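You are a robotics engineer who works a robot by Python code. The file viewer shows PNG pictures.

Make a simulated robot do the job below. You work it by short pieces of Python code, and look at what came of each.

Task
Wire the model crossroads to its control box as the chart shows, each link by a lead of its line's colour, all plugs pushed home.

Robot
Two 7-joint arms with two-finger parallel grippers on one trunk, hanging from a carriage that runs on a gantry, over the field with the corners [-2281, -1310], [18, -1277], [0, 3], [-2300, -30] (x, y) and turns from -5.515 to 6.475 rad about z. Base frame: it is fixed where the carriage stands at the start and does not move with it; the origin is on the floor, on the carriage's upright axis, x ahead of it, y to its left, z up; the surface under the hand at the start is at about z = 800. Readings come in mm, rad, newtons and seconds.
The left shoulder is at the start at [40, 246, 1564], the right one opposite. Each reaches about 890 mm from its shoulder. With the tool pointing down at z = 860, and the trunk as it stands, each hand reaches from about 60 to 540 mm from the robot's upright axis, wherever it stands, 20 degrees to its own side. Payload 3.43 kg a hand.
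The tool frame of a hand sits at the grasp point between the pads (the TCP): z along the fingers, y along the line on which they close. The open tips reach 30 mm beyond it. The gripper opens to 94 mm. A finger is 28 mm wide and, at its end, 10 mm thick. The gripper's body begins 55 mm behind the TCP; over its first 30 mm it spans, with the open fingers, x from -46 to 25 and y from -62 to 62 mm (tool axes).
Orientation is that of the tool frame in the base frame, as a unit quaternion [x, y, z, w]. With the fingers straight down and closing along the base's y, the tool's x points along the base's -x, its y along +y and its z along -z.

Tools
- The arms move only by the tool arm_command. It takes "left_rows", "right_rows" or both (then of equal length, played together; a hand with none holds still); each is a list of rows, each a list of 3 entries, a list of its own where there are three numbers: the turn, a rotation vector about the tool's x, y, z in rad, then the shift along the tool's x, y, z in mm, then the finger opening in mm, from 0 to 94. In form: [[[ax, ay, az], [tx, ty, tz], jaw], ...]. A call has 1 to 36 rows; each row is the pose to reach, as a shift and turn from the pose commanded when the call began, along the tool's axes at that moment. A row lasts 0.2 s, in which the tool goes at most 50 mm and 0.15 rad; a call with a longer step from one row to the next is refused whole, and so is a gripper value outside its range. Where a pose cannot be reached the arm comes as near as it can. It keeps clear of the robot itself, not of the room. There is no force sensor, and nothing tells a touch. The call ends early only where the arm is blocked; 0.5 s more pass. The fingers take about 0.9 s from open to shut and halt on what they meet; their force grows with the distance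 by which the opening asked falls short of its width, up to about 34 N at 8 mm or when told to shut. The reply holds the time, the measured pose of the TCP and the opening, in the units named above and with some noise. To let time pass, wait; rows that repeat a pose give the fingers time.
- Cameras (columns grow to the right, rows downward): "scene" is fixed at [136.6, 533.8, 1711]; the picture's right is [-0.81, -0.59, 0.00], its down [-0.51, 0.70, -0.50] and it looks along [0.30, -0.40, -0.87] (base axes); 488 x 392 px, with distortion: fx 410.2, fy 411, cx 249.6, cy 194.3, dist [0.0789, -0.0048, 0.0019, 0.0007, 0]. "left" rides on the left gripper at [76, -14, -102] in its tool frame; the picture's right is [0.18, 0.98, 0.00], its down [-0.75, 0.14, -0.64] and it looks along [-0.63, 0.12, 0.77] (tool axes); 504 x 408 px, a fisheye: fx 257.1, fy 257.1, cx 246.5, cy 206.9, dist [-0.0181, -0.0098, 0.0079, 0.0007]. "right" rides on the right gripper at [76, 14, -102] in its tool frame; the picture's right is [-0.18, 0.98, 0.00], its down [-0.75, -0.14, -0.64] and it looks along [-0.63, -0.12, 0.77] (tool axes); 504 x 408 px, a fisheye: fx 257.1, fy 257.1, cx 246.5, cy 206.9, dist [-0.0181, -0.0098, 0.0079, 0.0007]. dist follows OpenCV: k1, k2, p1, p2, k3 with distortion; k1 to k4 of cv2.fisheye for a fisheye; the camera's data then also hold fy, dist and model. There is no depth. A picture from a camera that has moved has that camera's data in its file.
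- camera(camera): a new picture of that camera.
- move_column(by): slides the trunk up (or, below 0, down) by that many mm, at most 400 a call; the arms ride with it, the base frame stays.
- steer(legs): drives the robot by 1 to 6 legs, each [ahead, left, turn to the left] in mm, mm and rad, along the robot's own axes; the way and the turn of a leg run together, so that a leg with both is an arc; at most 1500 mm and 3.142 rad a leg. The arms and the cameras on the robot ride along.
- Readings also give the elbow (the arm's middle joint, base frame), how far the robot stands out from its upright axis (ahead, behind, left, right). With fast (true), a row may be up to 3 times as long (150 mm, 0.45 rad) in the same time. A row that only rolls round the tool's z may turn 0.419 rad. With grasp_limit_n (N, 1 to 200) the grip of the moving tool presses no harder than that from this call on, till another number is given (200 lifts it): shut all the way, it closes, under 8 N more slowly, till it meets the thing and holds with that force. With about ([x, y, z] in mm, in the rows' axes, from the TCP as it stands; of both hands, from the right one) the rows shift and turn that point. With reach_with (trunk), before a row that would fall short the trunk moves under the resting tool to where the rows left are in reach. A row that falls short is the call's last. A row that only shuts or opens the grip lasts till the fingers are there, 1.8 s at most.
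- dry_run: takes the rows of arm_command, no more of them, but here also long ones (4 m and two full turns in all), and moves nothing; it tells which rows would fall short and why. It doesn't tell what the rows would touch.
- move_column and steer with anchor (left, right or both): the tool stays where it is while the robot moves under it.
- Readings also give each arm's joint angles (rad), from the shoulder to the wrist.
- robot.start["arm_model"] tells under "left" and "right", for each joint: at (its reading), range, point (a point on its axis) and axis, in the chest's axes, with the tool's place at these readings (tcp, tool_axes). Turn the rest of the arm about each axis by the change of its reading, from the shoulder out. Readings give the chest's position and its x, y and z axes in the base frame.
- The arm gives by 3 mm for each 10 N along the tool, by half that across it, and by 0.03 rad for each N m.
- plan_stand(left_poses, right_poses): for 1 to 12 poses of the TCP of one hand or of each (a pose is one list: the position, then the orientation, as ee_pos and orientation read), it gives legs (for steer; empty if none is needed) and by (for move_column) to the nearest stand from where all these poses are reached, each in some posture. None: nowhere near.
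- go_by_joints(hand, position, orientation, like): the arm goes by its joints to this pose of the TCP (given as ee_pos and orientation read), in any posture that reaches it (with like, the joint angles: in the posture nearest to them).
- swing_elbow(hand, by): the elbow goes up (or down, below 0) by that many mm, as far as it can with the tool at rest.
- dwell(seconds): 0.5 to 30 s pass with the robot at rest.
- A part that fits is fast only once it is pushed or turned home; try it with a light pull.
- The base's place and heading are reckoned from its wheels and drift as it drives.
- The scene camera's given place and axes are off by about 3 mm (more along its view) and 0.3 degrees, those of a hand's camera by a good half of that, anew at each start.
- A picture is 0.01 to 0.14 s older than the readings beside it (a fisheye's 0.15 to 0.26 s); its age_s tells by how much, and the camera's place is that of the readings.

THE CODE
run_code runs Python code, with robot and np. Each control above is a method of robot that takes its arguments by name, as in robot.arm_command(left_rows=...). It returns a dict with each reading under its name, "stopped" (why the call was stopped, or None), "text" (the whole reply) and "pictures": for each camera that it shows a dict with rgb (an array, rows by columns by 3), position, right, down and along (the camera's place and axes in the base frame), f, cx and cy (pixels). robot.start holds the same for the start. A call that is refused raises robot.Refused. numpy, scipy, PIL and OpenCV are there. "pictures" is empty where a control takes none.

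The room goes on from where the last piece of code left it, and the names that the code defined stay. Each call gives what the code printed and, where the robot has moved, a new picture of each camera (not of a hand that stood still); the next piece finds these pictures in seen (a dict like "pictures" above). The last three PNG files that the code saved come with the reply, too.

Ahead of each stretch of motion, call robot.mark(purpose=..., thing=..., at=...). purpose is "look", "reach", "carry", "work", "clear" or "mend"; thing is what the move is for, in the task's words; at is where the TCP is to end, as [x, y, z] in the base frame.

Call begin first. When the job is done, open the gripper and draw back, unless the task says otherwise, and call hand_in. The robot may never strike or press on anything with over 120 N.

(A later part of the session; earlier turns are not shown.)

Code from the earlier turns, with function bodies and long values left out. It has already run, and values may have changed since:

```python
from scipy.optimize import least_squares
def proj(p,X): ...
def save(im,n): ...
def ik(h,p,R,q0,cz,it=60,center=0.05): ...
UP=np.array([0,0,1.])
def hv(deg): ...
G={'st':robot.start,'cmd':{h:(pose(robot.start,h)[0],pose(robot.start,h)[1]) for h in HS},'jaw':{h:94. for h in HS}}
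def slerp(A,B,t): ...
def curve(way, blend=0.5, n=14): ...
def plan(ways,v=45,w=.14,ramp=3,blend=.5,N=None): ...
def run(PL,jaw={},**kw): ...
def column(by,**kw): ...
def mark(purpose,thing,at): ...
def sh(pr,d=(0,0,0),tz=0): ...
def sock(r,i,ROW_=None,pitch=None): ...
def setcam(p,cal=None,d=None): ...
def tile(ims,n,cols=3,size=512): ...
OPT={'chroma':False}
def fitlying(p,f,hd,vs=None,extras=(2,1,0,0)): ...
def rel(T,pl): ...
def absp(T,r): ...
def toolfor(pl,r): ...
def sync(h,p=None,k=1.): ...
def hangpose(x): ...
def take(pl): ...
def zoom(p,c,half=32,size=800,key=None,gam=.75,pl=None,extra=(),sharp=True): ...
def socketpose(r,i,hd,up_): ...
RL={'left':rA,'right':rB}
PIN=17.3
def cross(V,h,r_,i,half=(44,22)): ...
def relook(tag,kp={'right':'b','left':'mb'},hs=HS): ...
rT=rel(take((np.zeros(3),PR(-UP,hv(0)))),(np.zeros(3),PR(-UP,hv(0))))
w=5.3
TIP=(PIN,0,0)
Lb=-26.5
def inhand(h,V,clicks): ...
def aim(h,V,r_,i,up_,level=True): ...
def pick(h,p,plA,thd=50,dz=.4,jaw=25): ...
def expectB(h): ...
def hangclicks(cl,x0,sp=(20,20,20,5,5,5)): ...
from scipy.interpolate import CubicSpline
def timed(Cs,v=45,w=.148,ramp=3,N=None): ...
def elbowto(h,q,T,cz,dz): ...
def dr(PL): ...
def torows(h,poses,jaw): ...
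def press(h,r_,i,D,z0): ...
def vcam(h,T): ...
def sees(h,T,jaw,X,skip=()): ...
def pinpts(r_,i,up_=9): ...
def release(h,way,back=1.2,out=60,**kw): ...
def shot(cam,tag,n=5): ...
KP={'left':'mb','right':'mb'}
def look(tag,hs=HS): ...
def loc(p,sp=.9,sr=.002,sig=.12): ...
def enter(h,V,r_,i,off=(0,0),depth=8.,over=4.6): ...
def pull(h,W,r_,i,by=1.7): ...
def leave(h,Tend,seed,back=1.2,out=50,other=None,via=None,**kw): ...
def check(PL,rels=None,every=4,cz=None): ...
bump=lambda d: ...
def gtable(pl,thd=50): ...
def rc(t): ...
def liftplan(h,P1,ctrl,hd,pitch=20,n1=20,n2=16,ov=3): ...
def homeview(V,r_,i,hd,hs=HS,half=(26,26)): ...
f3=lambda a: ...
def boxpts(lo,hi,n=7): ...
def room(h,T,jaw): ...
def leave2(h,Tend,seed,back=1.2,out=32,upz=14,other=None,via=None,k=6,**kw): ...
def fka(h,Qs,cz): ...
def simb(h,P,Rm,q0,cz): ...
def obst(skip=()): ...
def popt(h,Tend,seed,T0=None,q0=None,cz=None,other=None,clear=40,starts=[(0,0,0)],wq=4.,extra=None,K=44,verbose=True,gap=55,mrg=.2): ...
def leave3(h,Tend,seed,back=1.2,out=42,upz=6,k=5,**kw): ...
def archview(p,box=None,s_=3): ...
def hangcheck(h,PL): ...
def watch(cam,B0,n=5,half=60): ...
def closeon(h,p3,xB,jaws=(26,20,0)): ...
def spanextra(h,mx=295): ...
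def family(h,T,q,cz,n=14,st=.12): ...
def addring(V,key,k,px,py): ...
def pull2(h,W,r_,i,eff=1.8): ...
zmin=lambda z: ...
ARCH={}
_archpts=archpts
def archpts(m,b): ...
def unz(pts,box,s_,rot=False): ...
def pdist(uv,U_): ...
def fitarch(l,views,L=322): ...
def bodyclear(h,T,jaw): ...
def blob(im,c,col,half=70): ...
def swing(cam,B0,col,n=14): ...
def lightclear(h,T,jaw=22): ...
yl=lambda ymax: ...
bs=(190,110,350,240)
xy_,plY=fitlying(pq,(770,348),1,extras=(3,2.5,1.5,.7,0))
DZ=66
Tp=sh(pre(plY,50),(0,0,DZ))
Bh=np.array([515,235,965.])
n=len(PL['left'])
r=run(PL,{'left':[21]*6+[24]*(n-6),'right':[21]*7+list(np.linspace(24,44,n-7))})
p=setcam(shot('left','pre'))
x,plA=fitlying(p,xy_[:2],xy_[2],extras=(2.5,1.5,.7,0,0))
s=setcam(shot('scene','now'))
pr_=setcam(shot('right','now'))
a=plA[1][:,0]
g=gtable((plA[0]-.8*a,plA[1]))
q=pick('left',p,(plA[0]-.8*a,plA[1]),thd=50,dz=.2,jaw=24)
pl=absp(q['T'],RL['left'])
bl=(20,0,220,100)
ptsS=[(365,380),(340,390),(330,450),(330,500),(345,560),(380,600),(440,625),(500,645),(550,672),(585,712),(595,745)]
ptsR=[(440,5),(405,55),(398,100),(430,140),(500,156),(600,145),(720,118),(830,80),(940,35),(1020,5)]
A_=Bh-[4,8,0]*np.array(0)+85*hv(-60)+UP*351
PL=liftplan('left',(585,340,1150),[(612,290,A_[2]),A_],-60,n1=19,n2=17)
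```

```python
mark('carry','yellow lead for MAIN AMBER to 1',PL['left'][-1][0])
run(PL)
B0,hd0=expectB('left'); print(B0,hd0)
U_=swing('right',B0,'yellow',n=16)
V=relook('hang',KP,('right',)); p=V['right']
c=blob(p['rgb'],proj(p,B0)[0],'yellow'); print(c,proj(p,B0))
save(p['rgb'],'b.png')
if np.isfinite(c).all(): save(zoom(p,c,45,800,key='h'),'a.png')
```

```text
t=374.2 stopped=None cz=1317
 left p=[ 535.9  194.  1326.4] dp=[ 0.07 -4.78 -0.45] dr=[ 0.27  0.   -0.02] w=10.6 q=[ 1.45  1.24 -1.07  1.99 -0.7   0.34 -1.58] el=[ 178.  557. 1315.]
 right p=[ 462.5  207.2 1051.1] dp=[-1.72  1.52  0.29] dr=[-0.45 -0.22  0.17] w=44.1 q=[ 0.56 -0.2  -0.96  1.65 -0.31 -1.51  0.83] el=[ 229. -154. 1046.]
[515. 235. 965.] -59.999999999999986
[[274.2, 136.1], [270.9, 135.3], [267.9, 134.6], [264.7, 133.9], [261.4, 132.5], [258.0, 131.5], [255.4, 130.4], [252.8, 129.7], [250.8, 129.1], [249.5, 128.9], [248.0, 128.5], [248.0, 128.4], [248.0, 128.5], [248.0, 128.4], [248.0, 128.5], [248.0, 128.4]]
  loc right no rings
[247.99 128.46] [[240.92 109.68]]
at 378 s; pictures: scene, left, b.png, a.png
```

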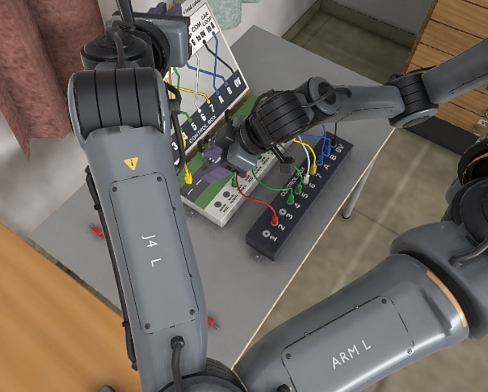

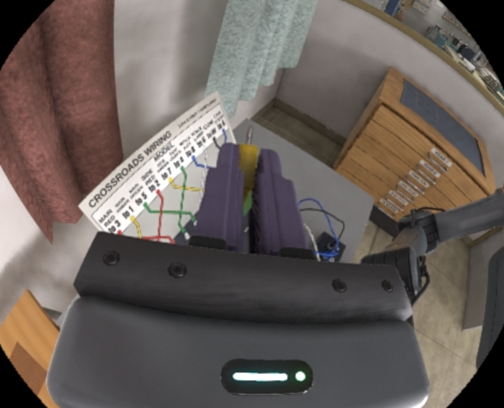

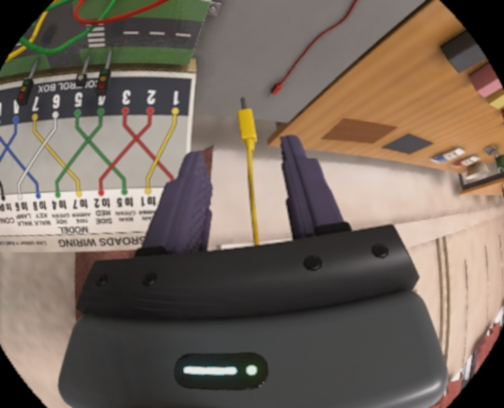

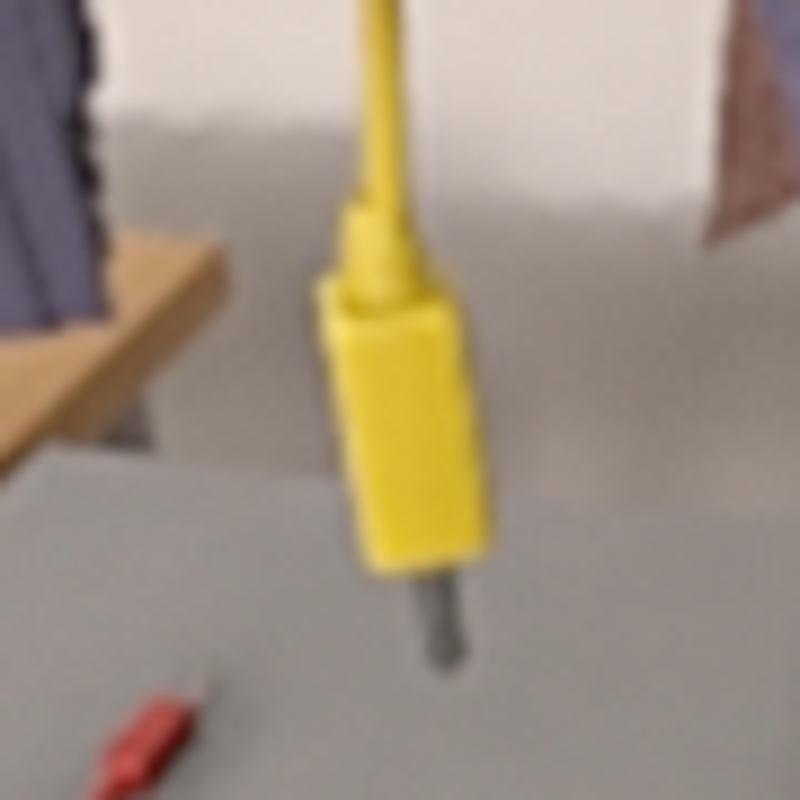

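```python
c1_=[('h',447,675,TIP),('h',371,575,(0,-w,w)),('h',488,554,(0,w,w)),('h',332,324,(Lb,-w,w)),('h',453,302,(Lb,w,w))]
xB=hangclicks(c1_,[*B0,0,0,210],sp=(10,10,4,3,3,8))
s=setcam(shot('scene','now'))
tile([zoom(p,c,45,800,key='h',pl=hangpose(xB)),zoom(s,proj(s,xB[:3]+UP*10)[0],20,800,key='s',pl=hangpose(xB))],'a.png',2,800)
```

```text
clicks [515.1  238.25 967.3   -0.35  -1.87 208.71] sd [2.95 1.4  2.07 0.84 1.47 2.78] 
  res [ 0.1 -0.2 -0.2  0.2  0.   0.1  0.1  0.   0.  -0.1]
at 378 s; pictures: a.png
```

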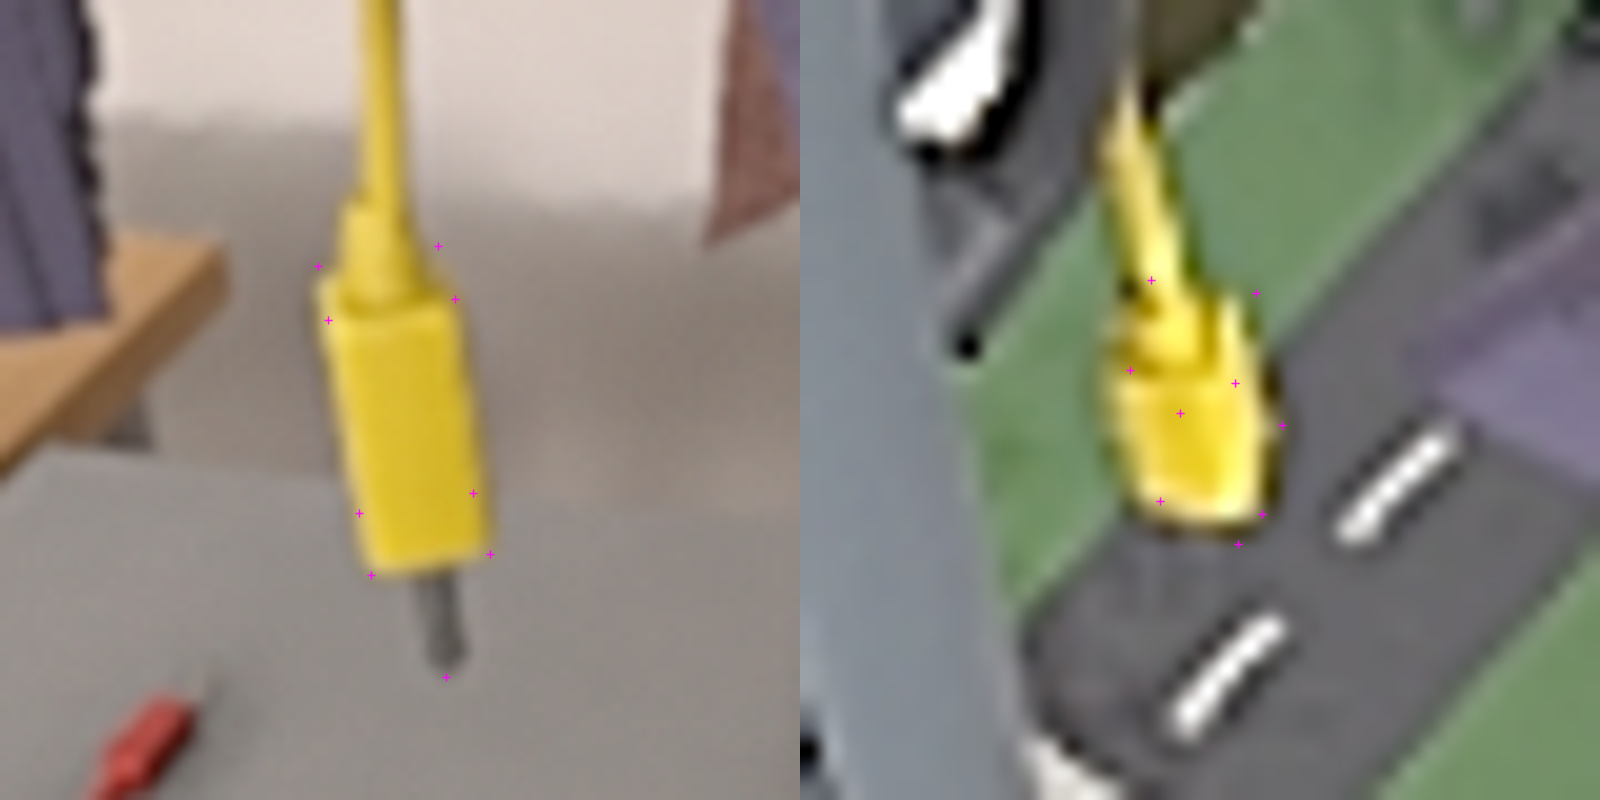

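```python
d_=xB[:3]-p['position']; xB[:3]+=1.5*d_/np.linalg.norm(d_); xB[3:5]*=.6
sync('right',p,.8)
T=take(hangpose(xB)); print(T[0],bodyclear('right',T,36))
PL=plan({'right':[T]},v=22,w=.06,ramp=2.5); print(dr(PL))
mark('reach','free plug of the yellow lead',T[0])
run(PL,{'right':[36]*len(PL['right'])})
V=relook('hang3',KP,('right',)); p3=V['right']; pl=hangpose(xB)
save(zoom(p3,proj(p3,pl[0]+UP*3)[0],50,800,key='h3',pl=pl),'a.png')
```

```text
[ 500.77  230.84 1002.27] {'fingers': 99, 'body': 89, 'rear': 92, 'cam': 99}
every row is in reach
t=379.6 stopped=None cz=1317
 left p=[ 535.8  194.  1326.2] dp=[-0.03 -4.78 -0.65] dr=[ 0.37  0.05 -0.14] w=10.6 q=[ 1.45  1.24 -1.08  1.99 -0.7   0.34 -1.57] el=[ 178.  557. 1315.]
 right p=[ 500.6  229.8 1001.7] dp=[-0.17 -1.04 -0.57] dr=[0.12 0.37 0.15] w=35.8 q=[ 0.65 -0.2  -1.04  1.42 -0.23 -1.31  0.87] el=[ 249. -153. 1065.]
  loc right no rings
at 380 s; pictures: scene, right, a.png
```

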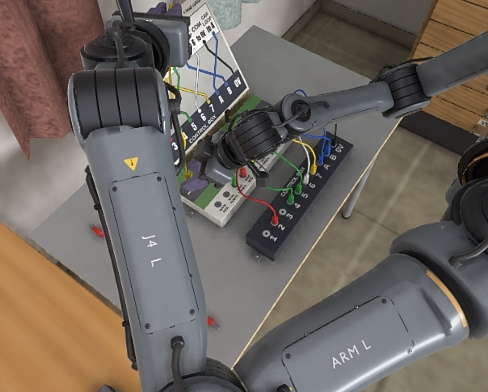

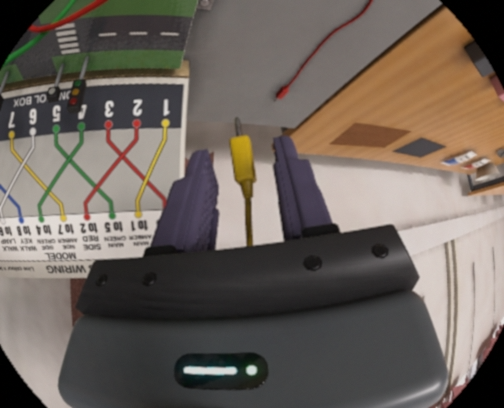

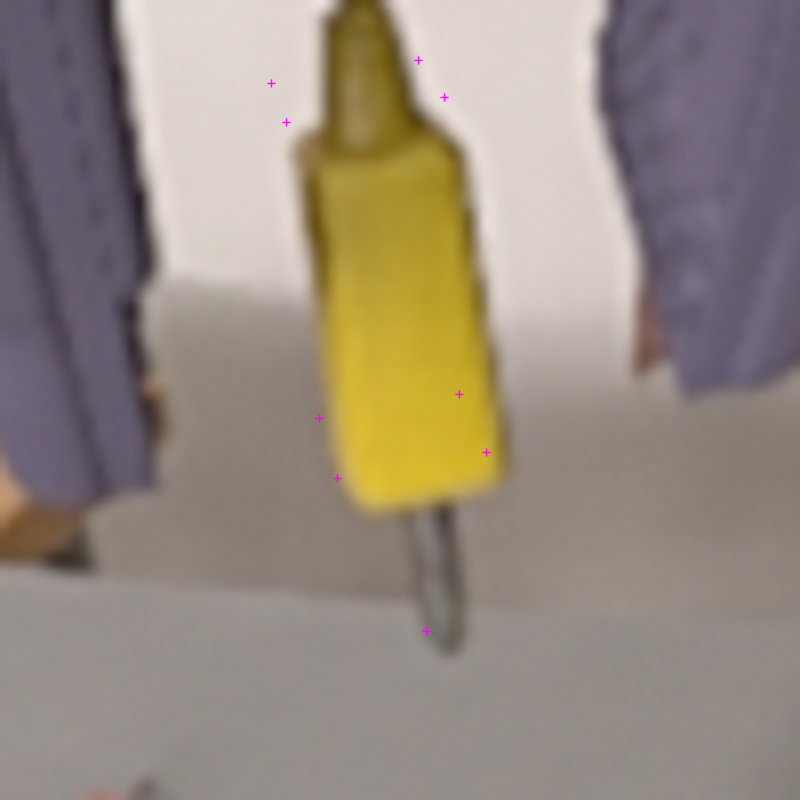

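```python
c3_=[('h3',448,657,TIP),('h3',357,514,(0,-w,w)),('h3',505,488,(0,w,w)),('h3',306,172,(Lb,-w,w)),('h3',463,148,(Lb,w,w))]
xa=hangclicks(c3_,xB,sp=(4,4,3,2,2,5)); xb=hangclicks(c1_+c3_,xB,sp=(4,4,3,2,2,5))
for x_ in (xa,xb): print(rel(p3['T'],hangpose(x_))[0]-rT[0])
```

```text
clicks [515.23 236.97 964.34   0.33  -3.51 206.75] sd [1.49 0.62 0.79 0.59 1.2  2.1 ] 
  res [ 0.  -0.1 -0.2  0.1  0.2 -0.1 -0.1 -0.   0.1  0.1]
 clicks [524.84 241.5  959.76  -2.87   2.94 207.73] sd [1.26 0.71 0.72 0.98 1.5  3.47] 
  res [-1.5 -1.3 -2.  -0.1 -1.1 -0.4 -1.8 -0.7 -1.  -1.1  0.7  0.3  0.1  1.8  1.8  1.5  0.2  0.1  2.2 -0. ]
[ 1.48 -0.33 -0.29]
[-3.6  -1.   10.09]
at 380 s; pictures: none, as the robot has not moved
```

```python
xc=xa.copy(); xc[:3]=.9*xa[:3]+.1*xb[:3]
p4,im=closeon('right',p3,xc); save(im,'a.png')
s=setcam(shot('scene','now')); save(archview(s,bs,7),'b.png')
```

```text
trim [-0.02 -0.48 -1.2 ]
t=381.2 stopped=None cz=1317
 left p=[ 535.8  194.  1326.2] dp=[-0.03 -4.78 -0.65] dr=[ 0.37  0.05 -0.14] w=10.6 q=[ 1.45  1.24 -1.08  1.99 -0.7   0.34 -1.57] el=[ 178.  557. 1315.]
 right p=[ 500.4  230.8 1000.6] dp=[-0.35  0.44 -0.48] dr=[-0.09  0.21 -0.19] w=10.5 q=[ 0.66 -0.2  -1.05  1.41 -0.22 -1.32  0.88] el=[ 252. -150. 1068.]
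  loc right no rings
at 381 s; pictures: scene, right, a.png, b.png
```

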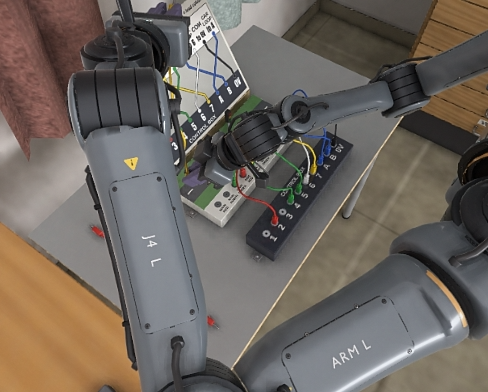

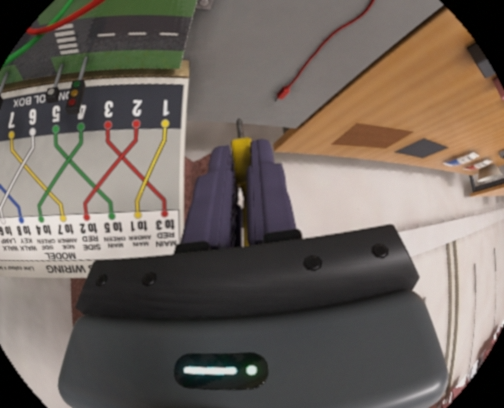

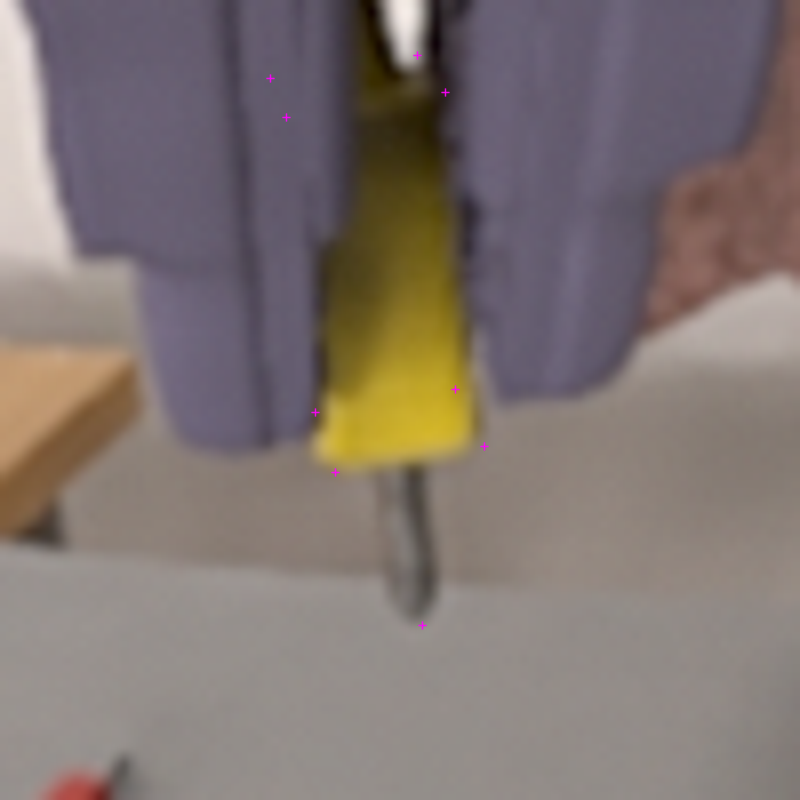

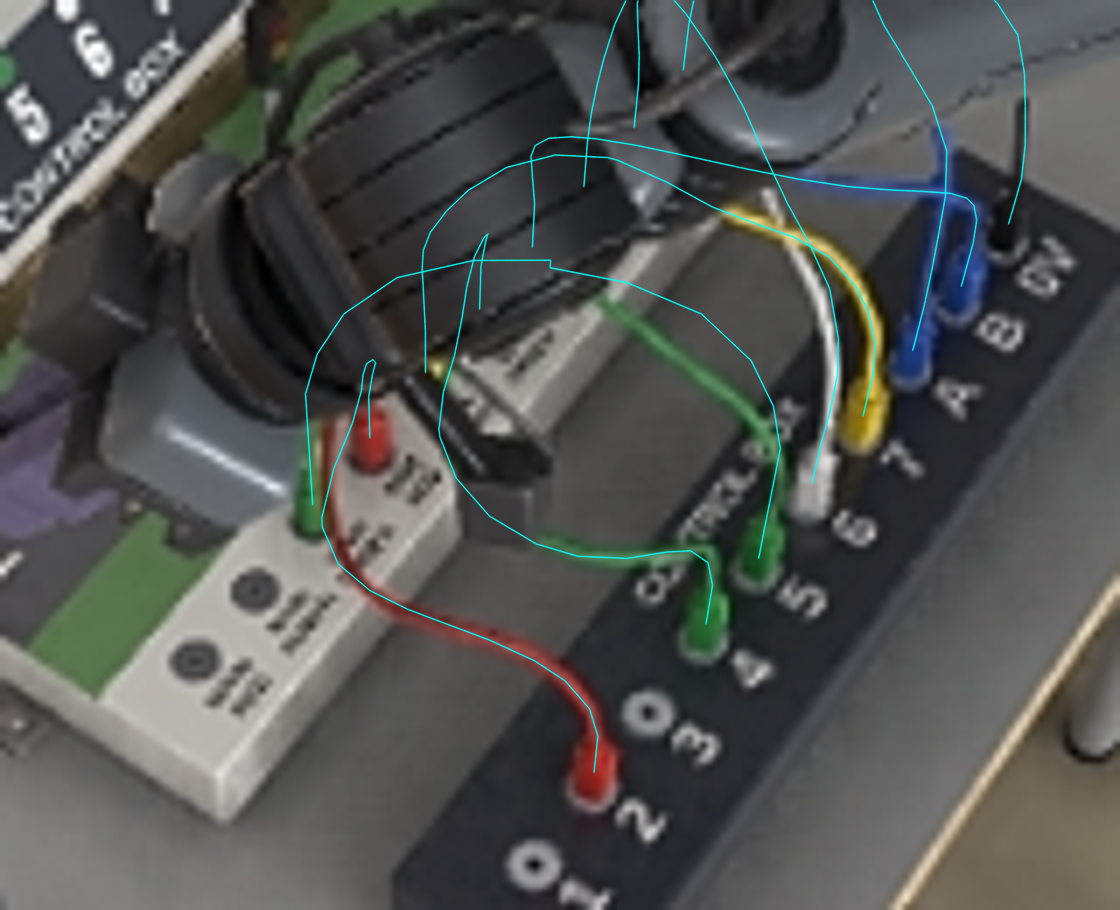

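```python
def fitarch2(l,views,L=322,dys=(-40,0,40,70)):
    A=_archpts(*l); A=np.r_[A[0::2],A[1::2][::-1]]; a,b=sock('m',l[0])+UP*36,sock('b',l[1])+UP*36; A=np.r_[[a],A[2:-2],[b]]
    d=np.r_[0,np.cumsum(np.linalg.norm(np.diff(A,axis=0),axis=1))]; t=np.linspace(0,1,9); X0=np.stack([np.interp(t*d[-1],d,A[:,k]) for k in range(3)],1)[1:-1]
    def cv_(x): return CubicSpline(t,np.r_[[a],x.reshape(-1,3),[b]],bc_type=((1,UP*L),(1,-UP*L)))(np.linspace(0,1,90))
    def res(x,sm):
        C=cv_(x); r=[pdist(uv,proj(p_,C)) for p_,uv in views]
        st=np.linalg.norm(np.diff(C,axis=0),axis=1); r+=[(st-st.mean())*2,np.diff(C,2,axis=0).ravel()*sm,[(st.sum()-L)/4]]
        return np.concatenate(r)
    best=None
    for dy in dys:
        x=(X0+np.sin(np.pi*t[1:-1,None])*np.array([0,dy,-abs(dy)*.6])).ravel()
        for sm in (8,2): f=least_squares(res,x,args=(sm,),max_nfev=40); x=f.x
        if best is None or f.cost<best.cost: best=f
    C=cv_(best.x); print('cost %.1f len %.0f'%(best.cost,np.linalg.norm(np.diff(C,axis=0),axis=1).sum())); print(C[::8].round().astype(int).tolist())
    ARCH[l]=np.r_[[a-UP*24,a-UP*16,a-UP*8],C,[b-UP*8,b-UP*16,b-UP*24]]
fitarch2((3,1),[(s,unz(ptsS[2:],bs,7)),(pr_,unz(ptsR,bl,7))])
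fitarch2((2,4),[(s,unz([(312,470),(314,425),(605,300),(660,340),(720,385),(765,430),(778,480)],bs,7)),(pr_,unz([(655,5),(580,115),(480,215),(380,275),(290,335),(215,358),(130,340),(60,305),(15,270)],bl,7))])
cz=G['st']['chest position'][2]
for hd in (40,50,60,70,80,90):
    T=toolfor(socketpose('m',1,hd,PIN+9),RL['left']); Th=toolfor(socketpose('m',1,hd,0),RL['left'])
    q,e,m,el=ik('left',*T,[1.15,.5,-1.6,.96,-1.15,.5,0],cz,it=40,center=0)
    print(hd,bodyclear('left',T,11),bodyclear('left',Th,21),lightclear('left',Th),q.round(2),'m %.2f'%m,sees('left',T,11,pinpts('b',0)))
for hd in (170,180,190,200,210,220):
    T=toolfor(socketpose('b',0,hd,PIN+9),RL['right']); Th=toolfor(socketpose('b',0,hd,0),RL['right'])
    q,e,m,el=ik('right',*T,[.6,-.04,-1.75,1.55,.5,-1.43,1.],cz,it=40,center=0)
    print(hd,bodyclear('right',T,11),bodyclear('right',Th,21),q.round(2),'m %.2f'%m,sees('right',T,11,pinpts('m',1)))
```

```text
cost 8.2 len 320
[[500, 74, 835], [496, 76, 863], [489, 88, 888], [481, 110, 905], [468, 135, 913], [452, 158, 918], [430, 175, 924], [402, 180, 929], [376, 170, 923], [359, 160, 903], [352, 151, 876], [351, 145, 849]]
cost 6.6 len 322
[[499, 110, 835], [500, 106, 864], [498, 97, 891], [490, 88, 917], [476, 81, 941], [452, 72, 954], [425, 63, 955], [399, 56, 944], [377, 49, 928], [360, 41, 905], [353, 36, 878], [353, 36, 849]]
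40 {'fingers': 23, 'body': 56, 'rear': 82, 'cam': 149} {'fingers': 20, 'body': 54, 'rear': 74, 'cam': 146} [39, 71, 143] [ 1.32  0.07 -2.36  0.48 -1.2   1.21 -0.43] m 0.20 in view True hidden [0 0 0 0] nearest lead 70 uv [119. 153.]
50 {'fingers': 25, 'body': 47, 'rear': 74, 'cam': 145} {'fingers': 23, 'body': 47, 'rear': 65, 'cam': 150} [48, 79, 151] [ 1.27  0.25 -1.93  0.62 -1.32  0.84 -0.36] m 0.15 in view True hidden [0 0 0 0] nearest lead 70 uv [100. 144.]
60 {'fingers': 27, 'body': 37, 'rear': 65, 'cam': 136} {'fingers': 27, 'body': 37, 'rear': 55, 'cam': 144} [56, 86, 161] [ 1.21  0.45 -1.68  0.88 -1.23  0.61 -0.12] m 0.23 in view True hidden [0 0 0 0] nearest lead 70 uv [ 81. 133.]
70 {'fingers': 30, 'body': 26, 'rear': 56, 'cam': 127} {'fingers': 29, 'body': 27, 'rear': 45, 'cam': 136} [64, 95, 172] [ 1.12  0.59 -1.52  1.08 -1.15  0.47  0.1 ] m 0.32 in view True hidden [0 0 0 0] nearest lead 70 uv [ 64. 120.]
80 {'fingers': 32, 'body': 16, 'rear': 47, 'cam': 116} {'fingers': 31, 'body': 18, 'rear': 33, 'cam': 126} [74, 106, 183] [ 1.02  0.69 -1.39  1.24 -1.06  0.34  0.28] m 0.41 in view True hidden [0 0 0 0] nearest lead 71 uv [ 48. 104.]
90 {'fingers': 33, 'body': 8, 'rear': 38, 'cam': 104} {'fingers': 33, 'body': 9, 'rear': 22, 'cam': 115} [85, 117, 195] [ 0.92  0.78 -1.3   1.39 -0.96  0.23  0.46] m 0.51 in view True hidden [0 0 0 0] nearest lead 71 uv [34. 86.]
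170 {'fingers': 11, 'body': 45, 'rear': 74, 'cam': 121} {'fingers': 13, 'body': 31, 'rear': 59, 'cam': 121} [ 0.7  -0.24 -1.89  1.36  0.76 -1.75  1.25] m 0.16 in view True hidden [1 1 1 1] nearest lead 35 uv [251. 166.]
180 {'fingers': 8, 'body': 43, 'rear': 73, 'cam': 117} {'fingers': 9, 'body': 28, 'rear': 56, 'cam': 116} [ 0.7  -0.16 -1.87  1.48  0.69 -1.64  1.17] m 0.24 in view True hidden [1 1 1 1] nearest lead 23 uv [229. 169.]
190 {'fingers': 6, 'body': 41, 'rear': 71, 'cam': 113} {'fingers': 8, 'body': 25, 'rear': 54, 'cam': 110} [ 0.68 -0.07 -1.82  1.57  0.6  -1.53  1.09] m 0.33 in view True hidden [1 1 1 1] nearest lead 11 uv [207. 170.]
200 {'fingers': 5, 'body': 38, 'rear': 68, 'cam': 108} {'fingers': 6, 'body': 22, 'rear': 51, 'cam': 105} [ 0.63  0.02 -1.75  1.65  0.49 -1.4   0.97] m 0.42 in view True hidden [0 0 1 1] nearest lead 0 uv [185. 171.]
210 {'fingers': 2, 'body': 32, 'rear': 62, 'cam': 103} {'fingers': 2, 'body': 14, 'rear': 44, 'cam': 99} [ 0.55  0.1  -1.62  1.71  0.34 -1.28  0.85] m 0.50 in view True hidden [0 0 0 0] nearest lead 11 uv [163. 170.]
220 {'fingers': 1, 'body': 22, 'rear': 53, 'cam': 92} {'fingers': 1, 'body': 5, 'rear': 34, 'cam': 90} [ 0.45  0.15 -1.46  1.76  0.12 -1.16  0.75] m 0.55 in view True hidden [0 0 0 0] nearest lead 23 uv [141. 168.]
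at 381 s; pictures: none, as the robot has not moved
```

```python
hdl,hdr=62,208
RL['right']=(RL['right'][0]+np.array([-1.5,0,1.5]),RL['right'][1])
Tl=toolfor(socketpose('m',1,hdl,PIN+9),RL['left']); Tr=toolfor(socketpose('b',0,hdr,PIN+9),RL['right'])
print(sees('right',Tr,11,pinpts('m',1)))
c=G['cmd']['right']
Cr=curve([c,(np.array([365,245,985.]),slerp(c[1],Tr[1],.6)),sh(Tr,(-12,22,30)),Tr],.5)
Cl=popt('left',Tl,[1.2,.48,-1.66,.92,-1.18,.58,-.05],other=Cr,starts=[(0,0,0),(0,60,0),(40,40,-40)],extra=spanextra('left'),wq=3,mrg=.25,gap=65)
PL=timed({'left':Cl,'right':Cr}); check(PL,RL,every=2); print(dr(PL))
print([min(bodyclear('right',T,11).values()) for T in PL['right']]); print([min(bodyclear('left',T,11).values()) for T in PL['left'][-8:]]); print([min(lightclear('left',T,11)) for T in PL['left'][-8:]])
```

```text
in view True hidden [0 0 0 0] nearest lead 9 uv [169. 171.]
start (0, 0, 0) cost 6.2 rows 21 short 0 other 93 margin 0.19 mid [ 509.  206. 1082.] q [ 1.16  0.47 -1.57  0.89 -1.27  0.53 -0.12]
start (0, 60, 0) cost 6.2 rows 21 short 0 other 94 margin 0.19 mid [ 511.  205. 1083.] q [ 1.16  0.47 -1.57  0.89 -1.27  0.53 -0.12]
start (40, 40, -40) cost 6.3 rows 21 short 0 other 102 margin 0.19 mid [ 514.  210. 1073.] q [ 1.16  0.47 -1.56  0.89 -1.28  0.53 -0.12]
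0  | [ 535.  199. 1324.] [ 1.4  1.2 -1.1  2.  -0.7  0.3 -1.6] | [ 499.  231. 1001.] [ 0.7 -0.2 -1.1  1.4 -0.2 -1.3  0.9] span 305
2  | [ 528.  202. 1291.] [ 1.4  1.3 -1.1  2.  -0.7  0.3 -1.4] | [480. 233. 999.] [ 0.6 -0.2 -1.1  1.5 -0.2 -1.3  0.9] span 276
4  | [ 519.  205. 1248.] [ 1.3  1.3 -1.1  2.1 -0.7  0.3 -1.2] | [455. 235. 996.] [ 0.6 -0.2 -1.2  1.5 -0.2 -1.4  0.9] span 239
6  | [ 512.  207. 1204.] [ 1.3  1.3 -1.1  2.  -0.7  0.3 -1. ] | [430. 238. 993.] [ 0.6 -0.2 -1.2  1.6 -0.1 -1.4  1. ] span 206
8  | [ 509.  208. 1161.] [ 1.2  1.3 -1.2  2.  -0.7  0.3 -0.9] | [406. 239. 988.] [ 0.6 -0.1 -1.3  1.6 -0.1 -1.4  1. ] span 181
10  | [ 508.  207. 1117.] [ 1.2  1.2 -1.2  1.9 -0.8  0.3 -0.7] | [382. 238. 979.] [ 0.6 -0.1 -1.3  1.6 -0.1 -1.5  1. ] span 167
12  | [ 510.  205. 1073.] [ 1.1  1.2 -1.2  1.9 -0.8  0.3 -0.6] | [361. 232. 966.] [ 0.6 -0.1 -1.4  1.7 -0.1 -1.5  1.1] span 161
14  | [ 514.  203. 1028.] [ 1.1  1.1 -1.3  1.7 -0.9  0.4 -0.5] | [346. 222. 948.] [ 0.6 -0.1 -1.5  1.7 -0.  -1.5  1.1] span 161
16  | [519. 201. 982.] [ 1.1  1.  -1.3  1.6 -1.   0.4 -0.3] | [336. 210. 929.] [ 0.6 -0.  -1.5  1.7 -0.  -1.4  1.2] span 163
18  | [521. 194. 937.] [ 1.1  0.8 -1.4  1.4 -1.1  0.4 -0.2] | [329. 197. 908.] [ 0.6  0.  -1.6  1.7  0.  -1.4  1.2] span 167
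20  | [517. 182. 895.] [ 1.1  0.6 -1.5  1.1 -1.2  0.5 -0.2] | [328. 183. 888.] [ 0.7  0.1 -1.7  1.7  0.  -1.4  1.2] span 164
22  | [511. 169. 865.] [ 1.2  0.5 -1.6  0.9 -1.3  0.5 -0.1] | [333. 172. 873.] [ 0.7  0.1 -1.7  1.7  0.1 -1.3  1.2] span 153
23  | [511. 168. 862.] [ 1.2  0.5 -1.6  0.9 -1.3  0.5 -0.1] | [334. 172. 872.] [ 0.7  0.1 -1.7  1.7  0.1 -1.3  1.2] span 152
left err 0 margin 0.19 clear [359 352 335 314 293 273 253 234 215 196 177 157 137 116  97  80  65  54  46  42  42  22  11   8]
right err 0 margin 0.20 clear [76 77 79 78 72 67 63 60 56 53 51 49 45 41 38 34 32 29 25 22 17 12  7  6]
rows 24 gap 94
every row is in reach
[72, 72, 73, 74, 75, 70, 66, 62, 58, 55, 52, 50, 48, 45, 42, 38, 34, 29, 25, 20, 14, 8, 4, 3]
[66, 55, 48, 47, 49, 36, 29, 28]
[202, 178, 154, 131, 108, 87, 73, 70]
at 381 s; pictures: scene
```

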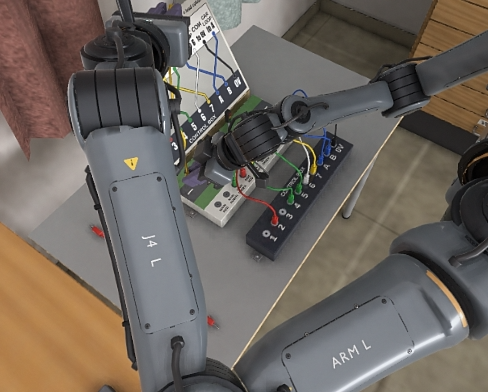

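```python
mark('carry','yellow lead to MAIN AMBER and 1',Tl[0])
run(PL)
V=relook('hover',KP)
tile(cross(V,'left','m',1)+cross(V,'right','b',0,half=(44,28)),'a.png',2,800)
```

```text
t=386.5 stopped=None cz=1314
 left p=[509.3 167.6 861.6] dp=[-1.37 -0.75 -0.52] dr=[ 0.1  -0.28  0.15] w=10.6 q=[ 1.16  0.48 -1.56  0.92 -1.27  0.52 -0.1 ] el=[ 329.  378. 1189.]
 right p=[333.6 171.5 871.9] dp=[-0.3  -0.02  0.31] dr=[-0.05  0.2   0.09] w=10.5 q=[ 0.68  0.09 -1.67  1.73 -0.01 -1.33  1.29] el=[ 251. -246. 1046.]
  loc left [511.37 168.52 861.76] d [2.07 0.54 0.9 ] [-0.08  0.05  0.04] rms 0.09 m0 m1 b0 b2 
  loc right [333.43 171.51 871.5 ] d [ 0.43  0.18 -0.22] [-0.01 -0.01  0.02] rms 0.01 m1 b0 b2 
left tip-hole [0.88 0.17 8.1 ] axis [ 0.  0. -1.]
right tip-hole [-0.75 -0.09  8.32] axis [-0. -0. -1.]
at 386 s; pictures: scene, right, left, a.png
```

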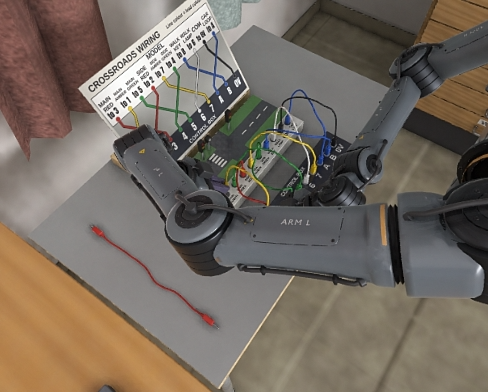

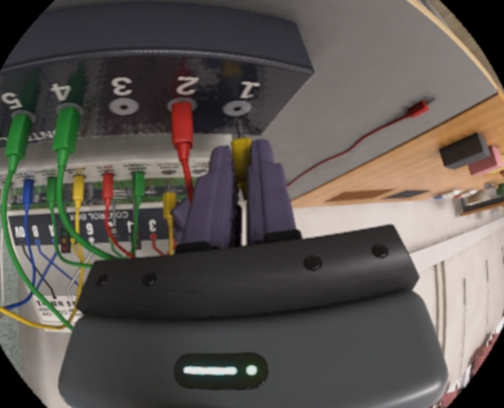

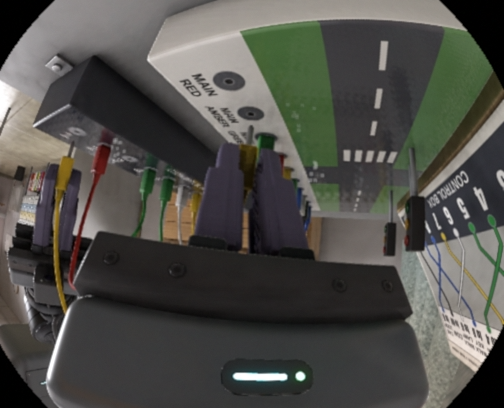

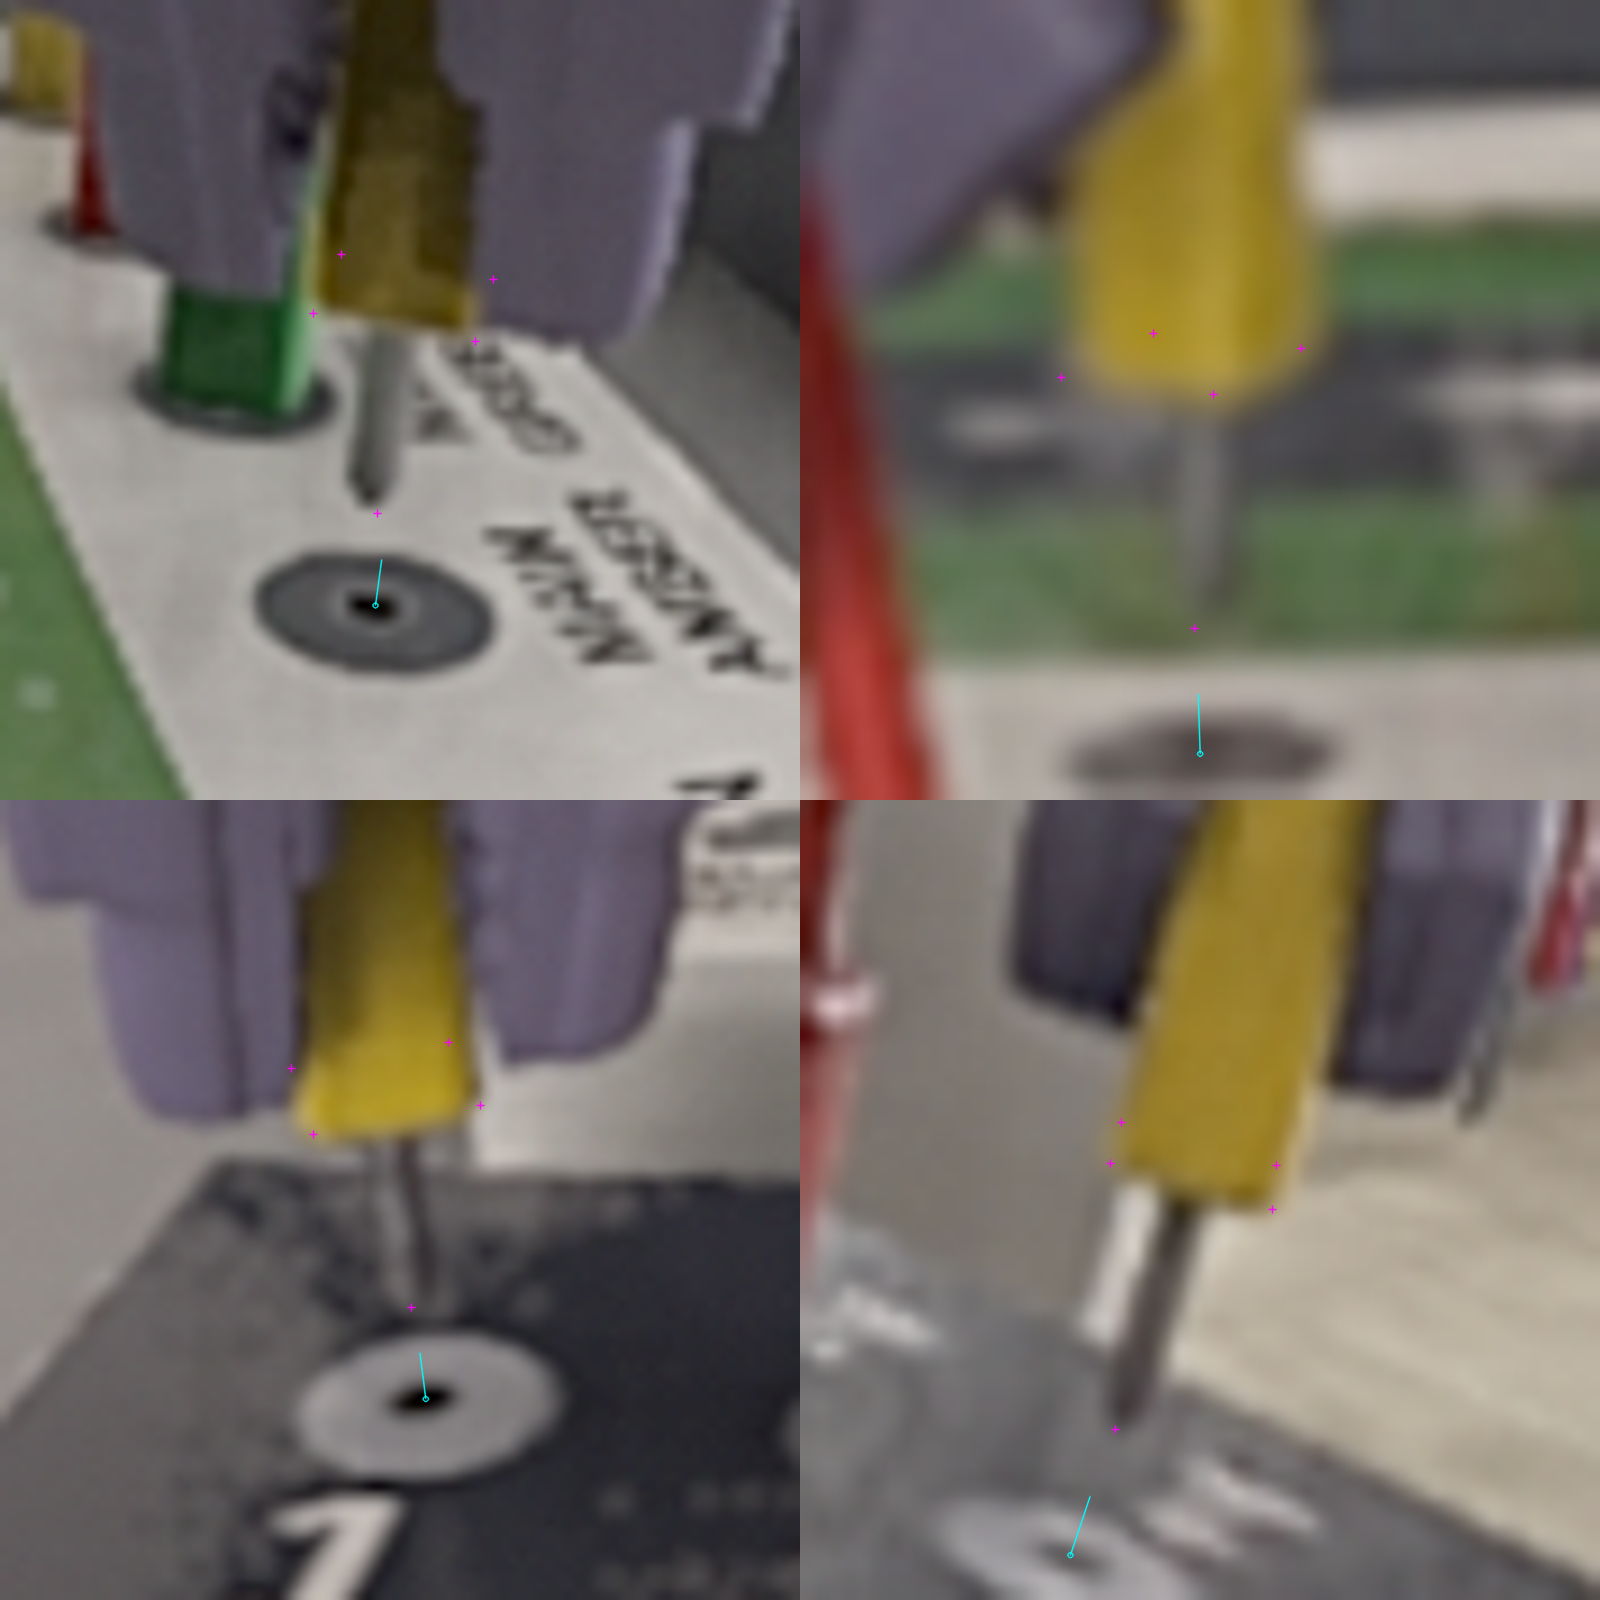

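```python
inhand('left',V,[('left',369,508,TIP),('left',322,305,(0,-w,w)),('left',469,333,(0,w,w)),('right',1212,626,TIP),('right',1204,440,(3,0,0))])
inhand('right',V,[('right',412,1310,TIP),('right',306,1141,(0,-w,w)),('right',472,1116,(0,w,w)),('left',1119,1433,TIP),('left',1183,1210,(1.6,0,0))])
Tl_=aim('left',V,'m',1,3,level=False); Tr_=aim('right',V,'b',0,3,level=False)
run(plan({'left':[Tl_],'right':[Tr_]},v=6,w=.03,ramp=1.5))
V=relook('aim',KP)
tile(cross(V,'left','m',1)+cross(V,'right','b',0,half=(44,28)),'a.png',2,800)
```

```text
clicks [-0.92  0.27  1.2  -0.16 -1.53 -0.97] sd [0.23 0.25 0.46 1.71 1.36 0.93] 
  res [-0.2 -0.1  0.6  0.  -0.2 -0.   0.  -0.3 -0.1  1.4]
left front [ 3.79  0.27 45.51] tip [15.3   0.58 58.43] angle 41.7
 clicks [0.29 0.22 0.53 1.96 0.71 0.33] sd [0.36 0.22 0.72 2.23 1.47 0.76] 
  res [ 0.3 -0.2 -0.4  0.   0.1  0.2  0.4 -0.5 -0.4  0.7]
right front [ 9.02  0.22 40.46] tip [19.98  0.11 53.85] angle 39.3
left move [-0.9   0.99 -4.78] [0. 0. 0.]
right move [ 0.51 -0.16 -4.73] [0. 0. 0.]
t=387.2 stopped=None cz=1314
 left p=[509.6 166.8 857.9] dp=[-0.17 -2.54  0.56] dr=[ 0.12 -0.31  0.09] w=10.6 q=[ 1.16  0.48 -1.56  0.91 -1.26  0.52 -0.1 ] el=[ 330.  375. 1189.]
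 right p=[333.9 172.  866.4] dp=[-0.51  0.64 -0.46] dr=[-0.05  0.2   0.09] w=10.5 q=[ 0.68  0.09 -1.68  1.71  0.   -1.31  1.3 ] el=[ 252. -245. 1048.]
  loc left [509.59 168.17 856.78] d [ 0.15  0.38 -0.24] [-0.03 -0.   -0.04] rms 0.06 m0 m1 
  loc right [334.13 171.98 866.31] d [ 0.23 -0.12  0.09] [0.06 0.   0.1 ] rms 0.06 m1 b0 b2 
left tip-hole [-0.75 -1.24  2.74] axis [ 0.03  0.02 -1.  ]
right tip-hole [0.13 0.79 2.53] axis [ 0.01  0.   -1.  ]
at 387 s; pictures: scene, right, left, a.png
```

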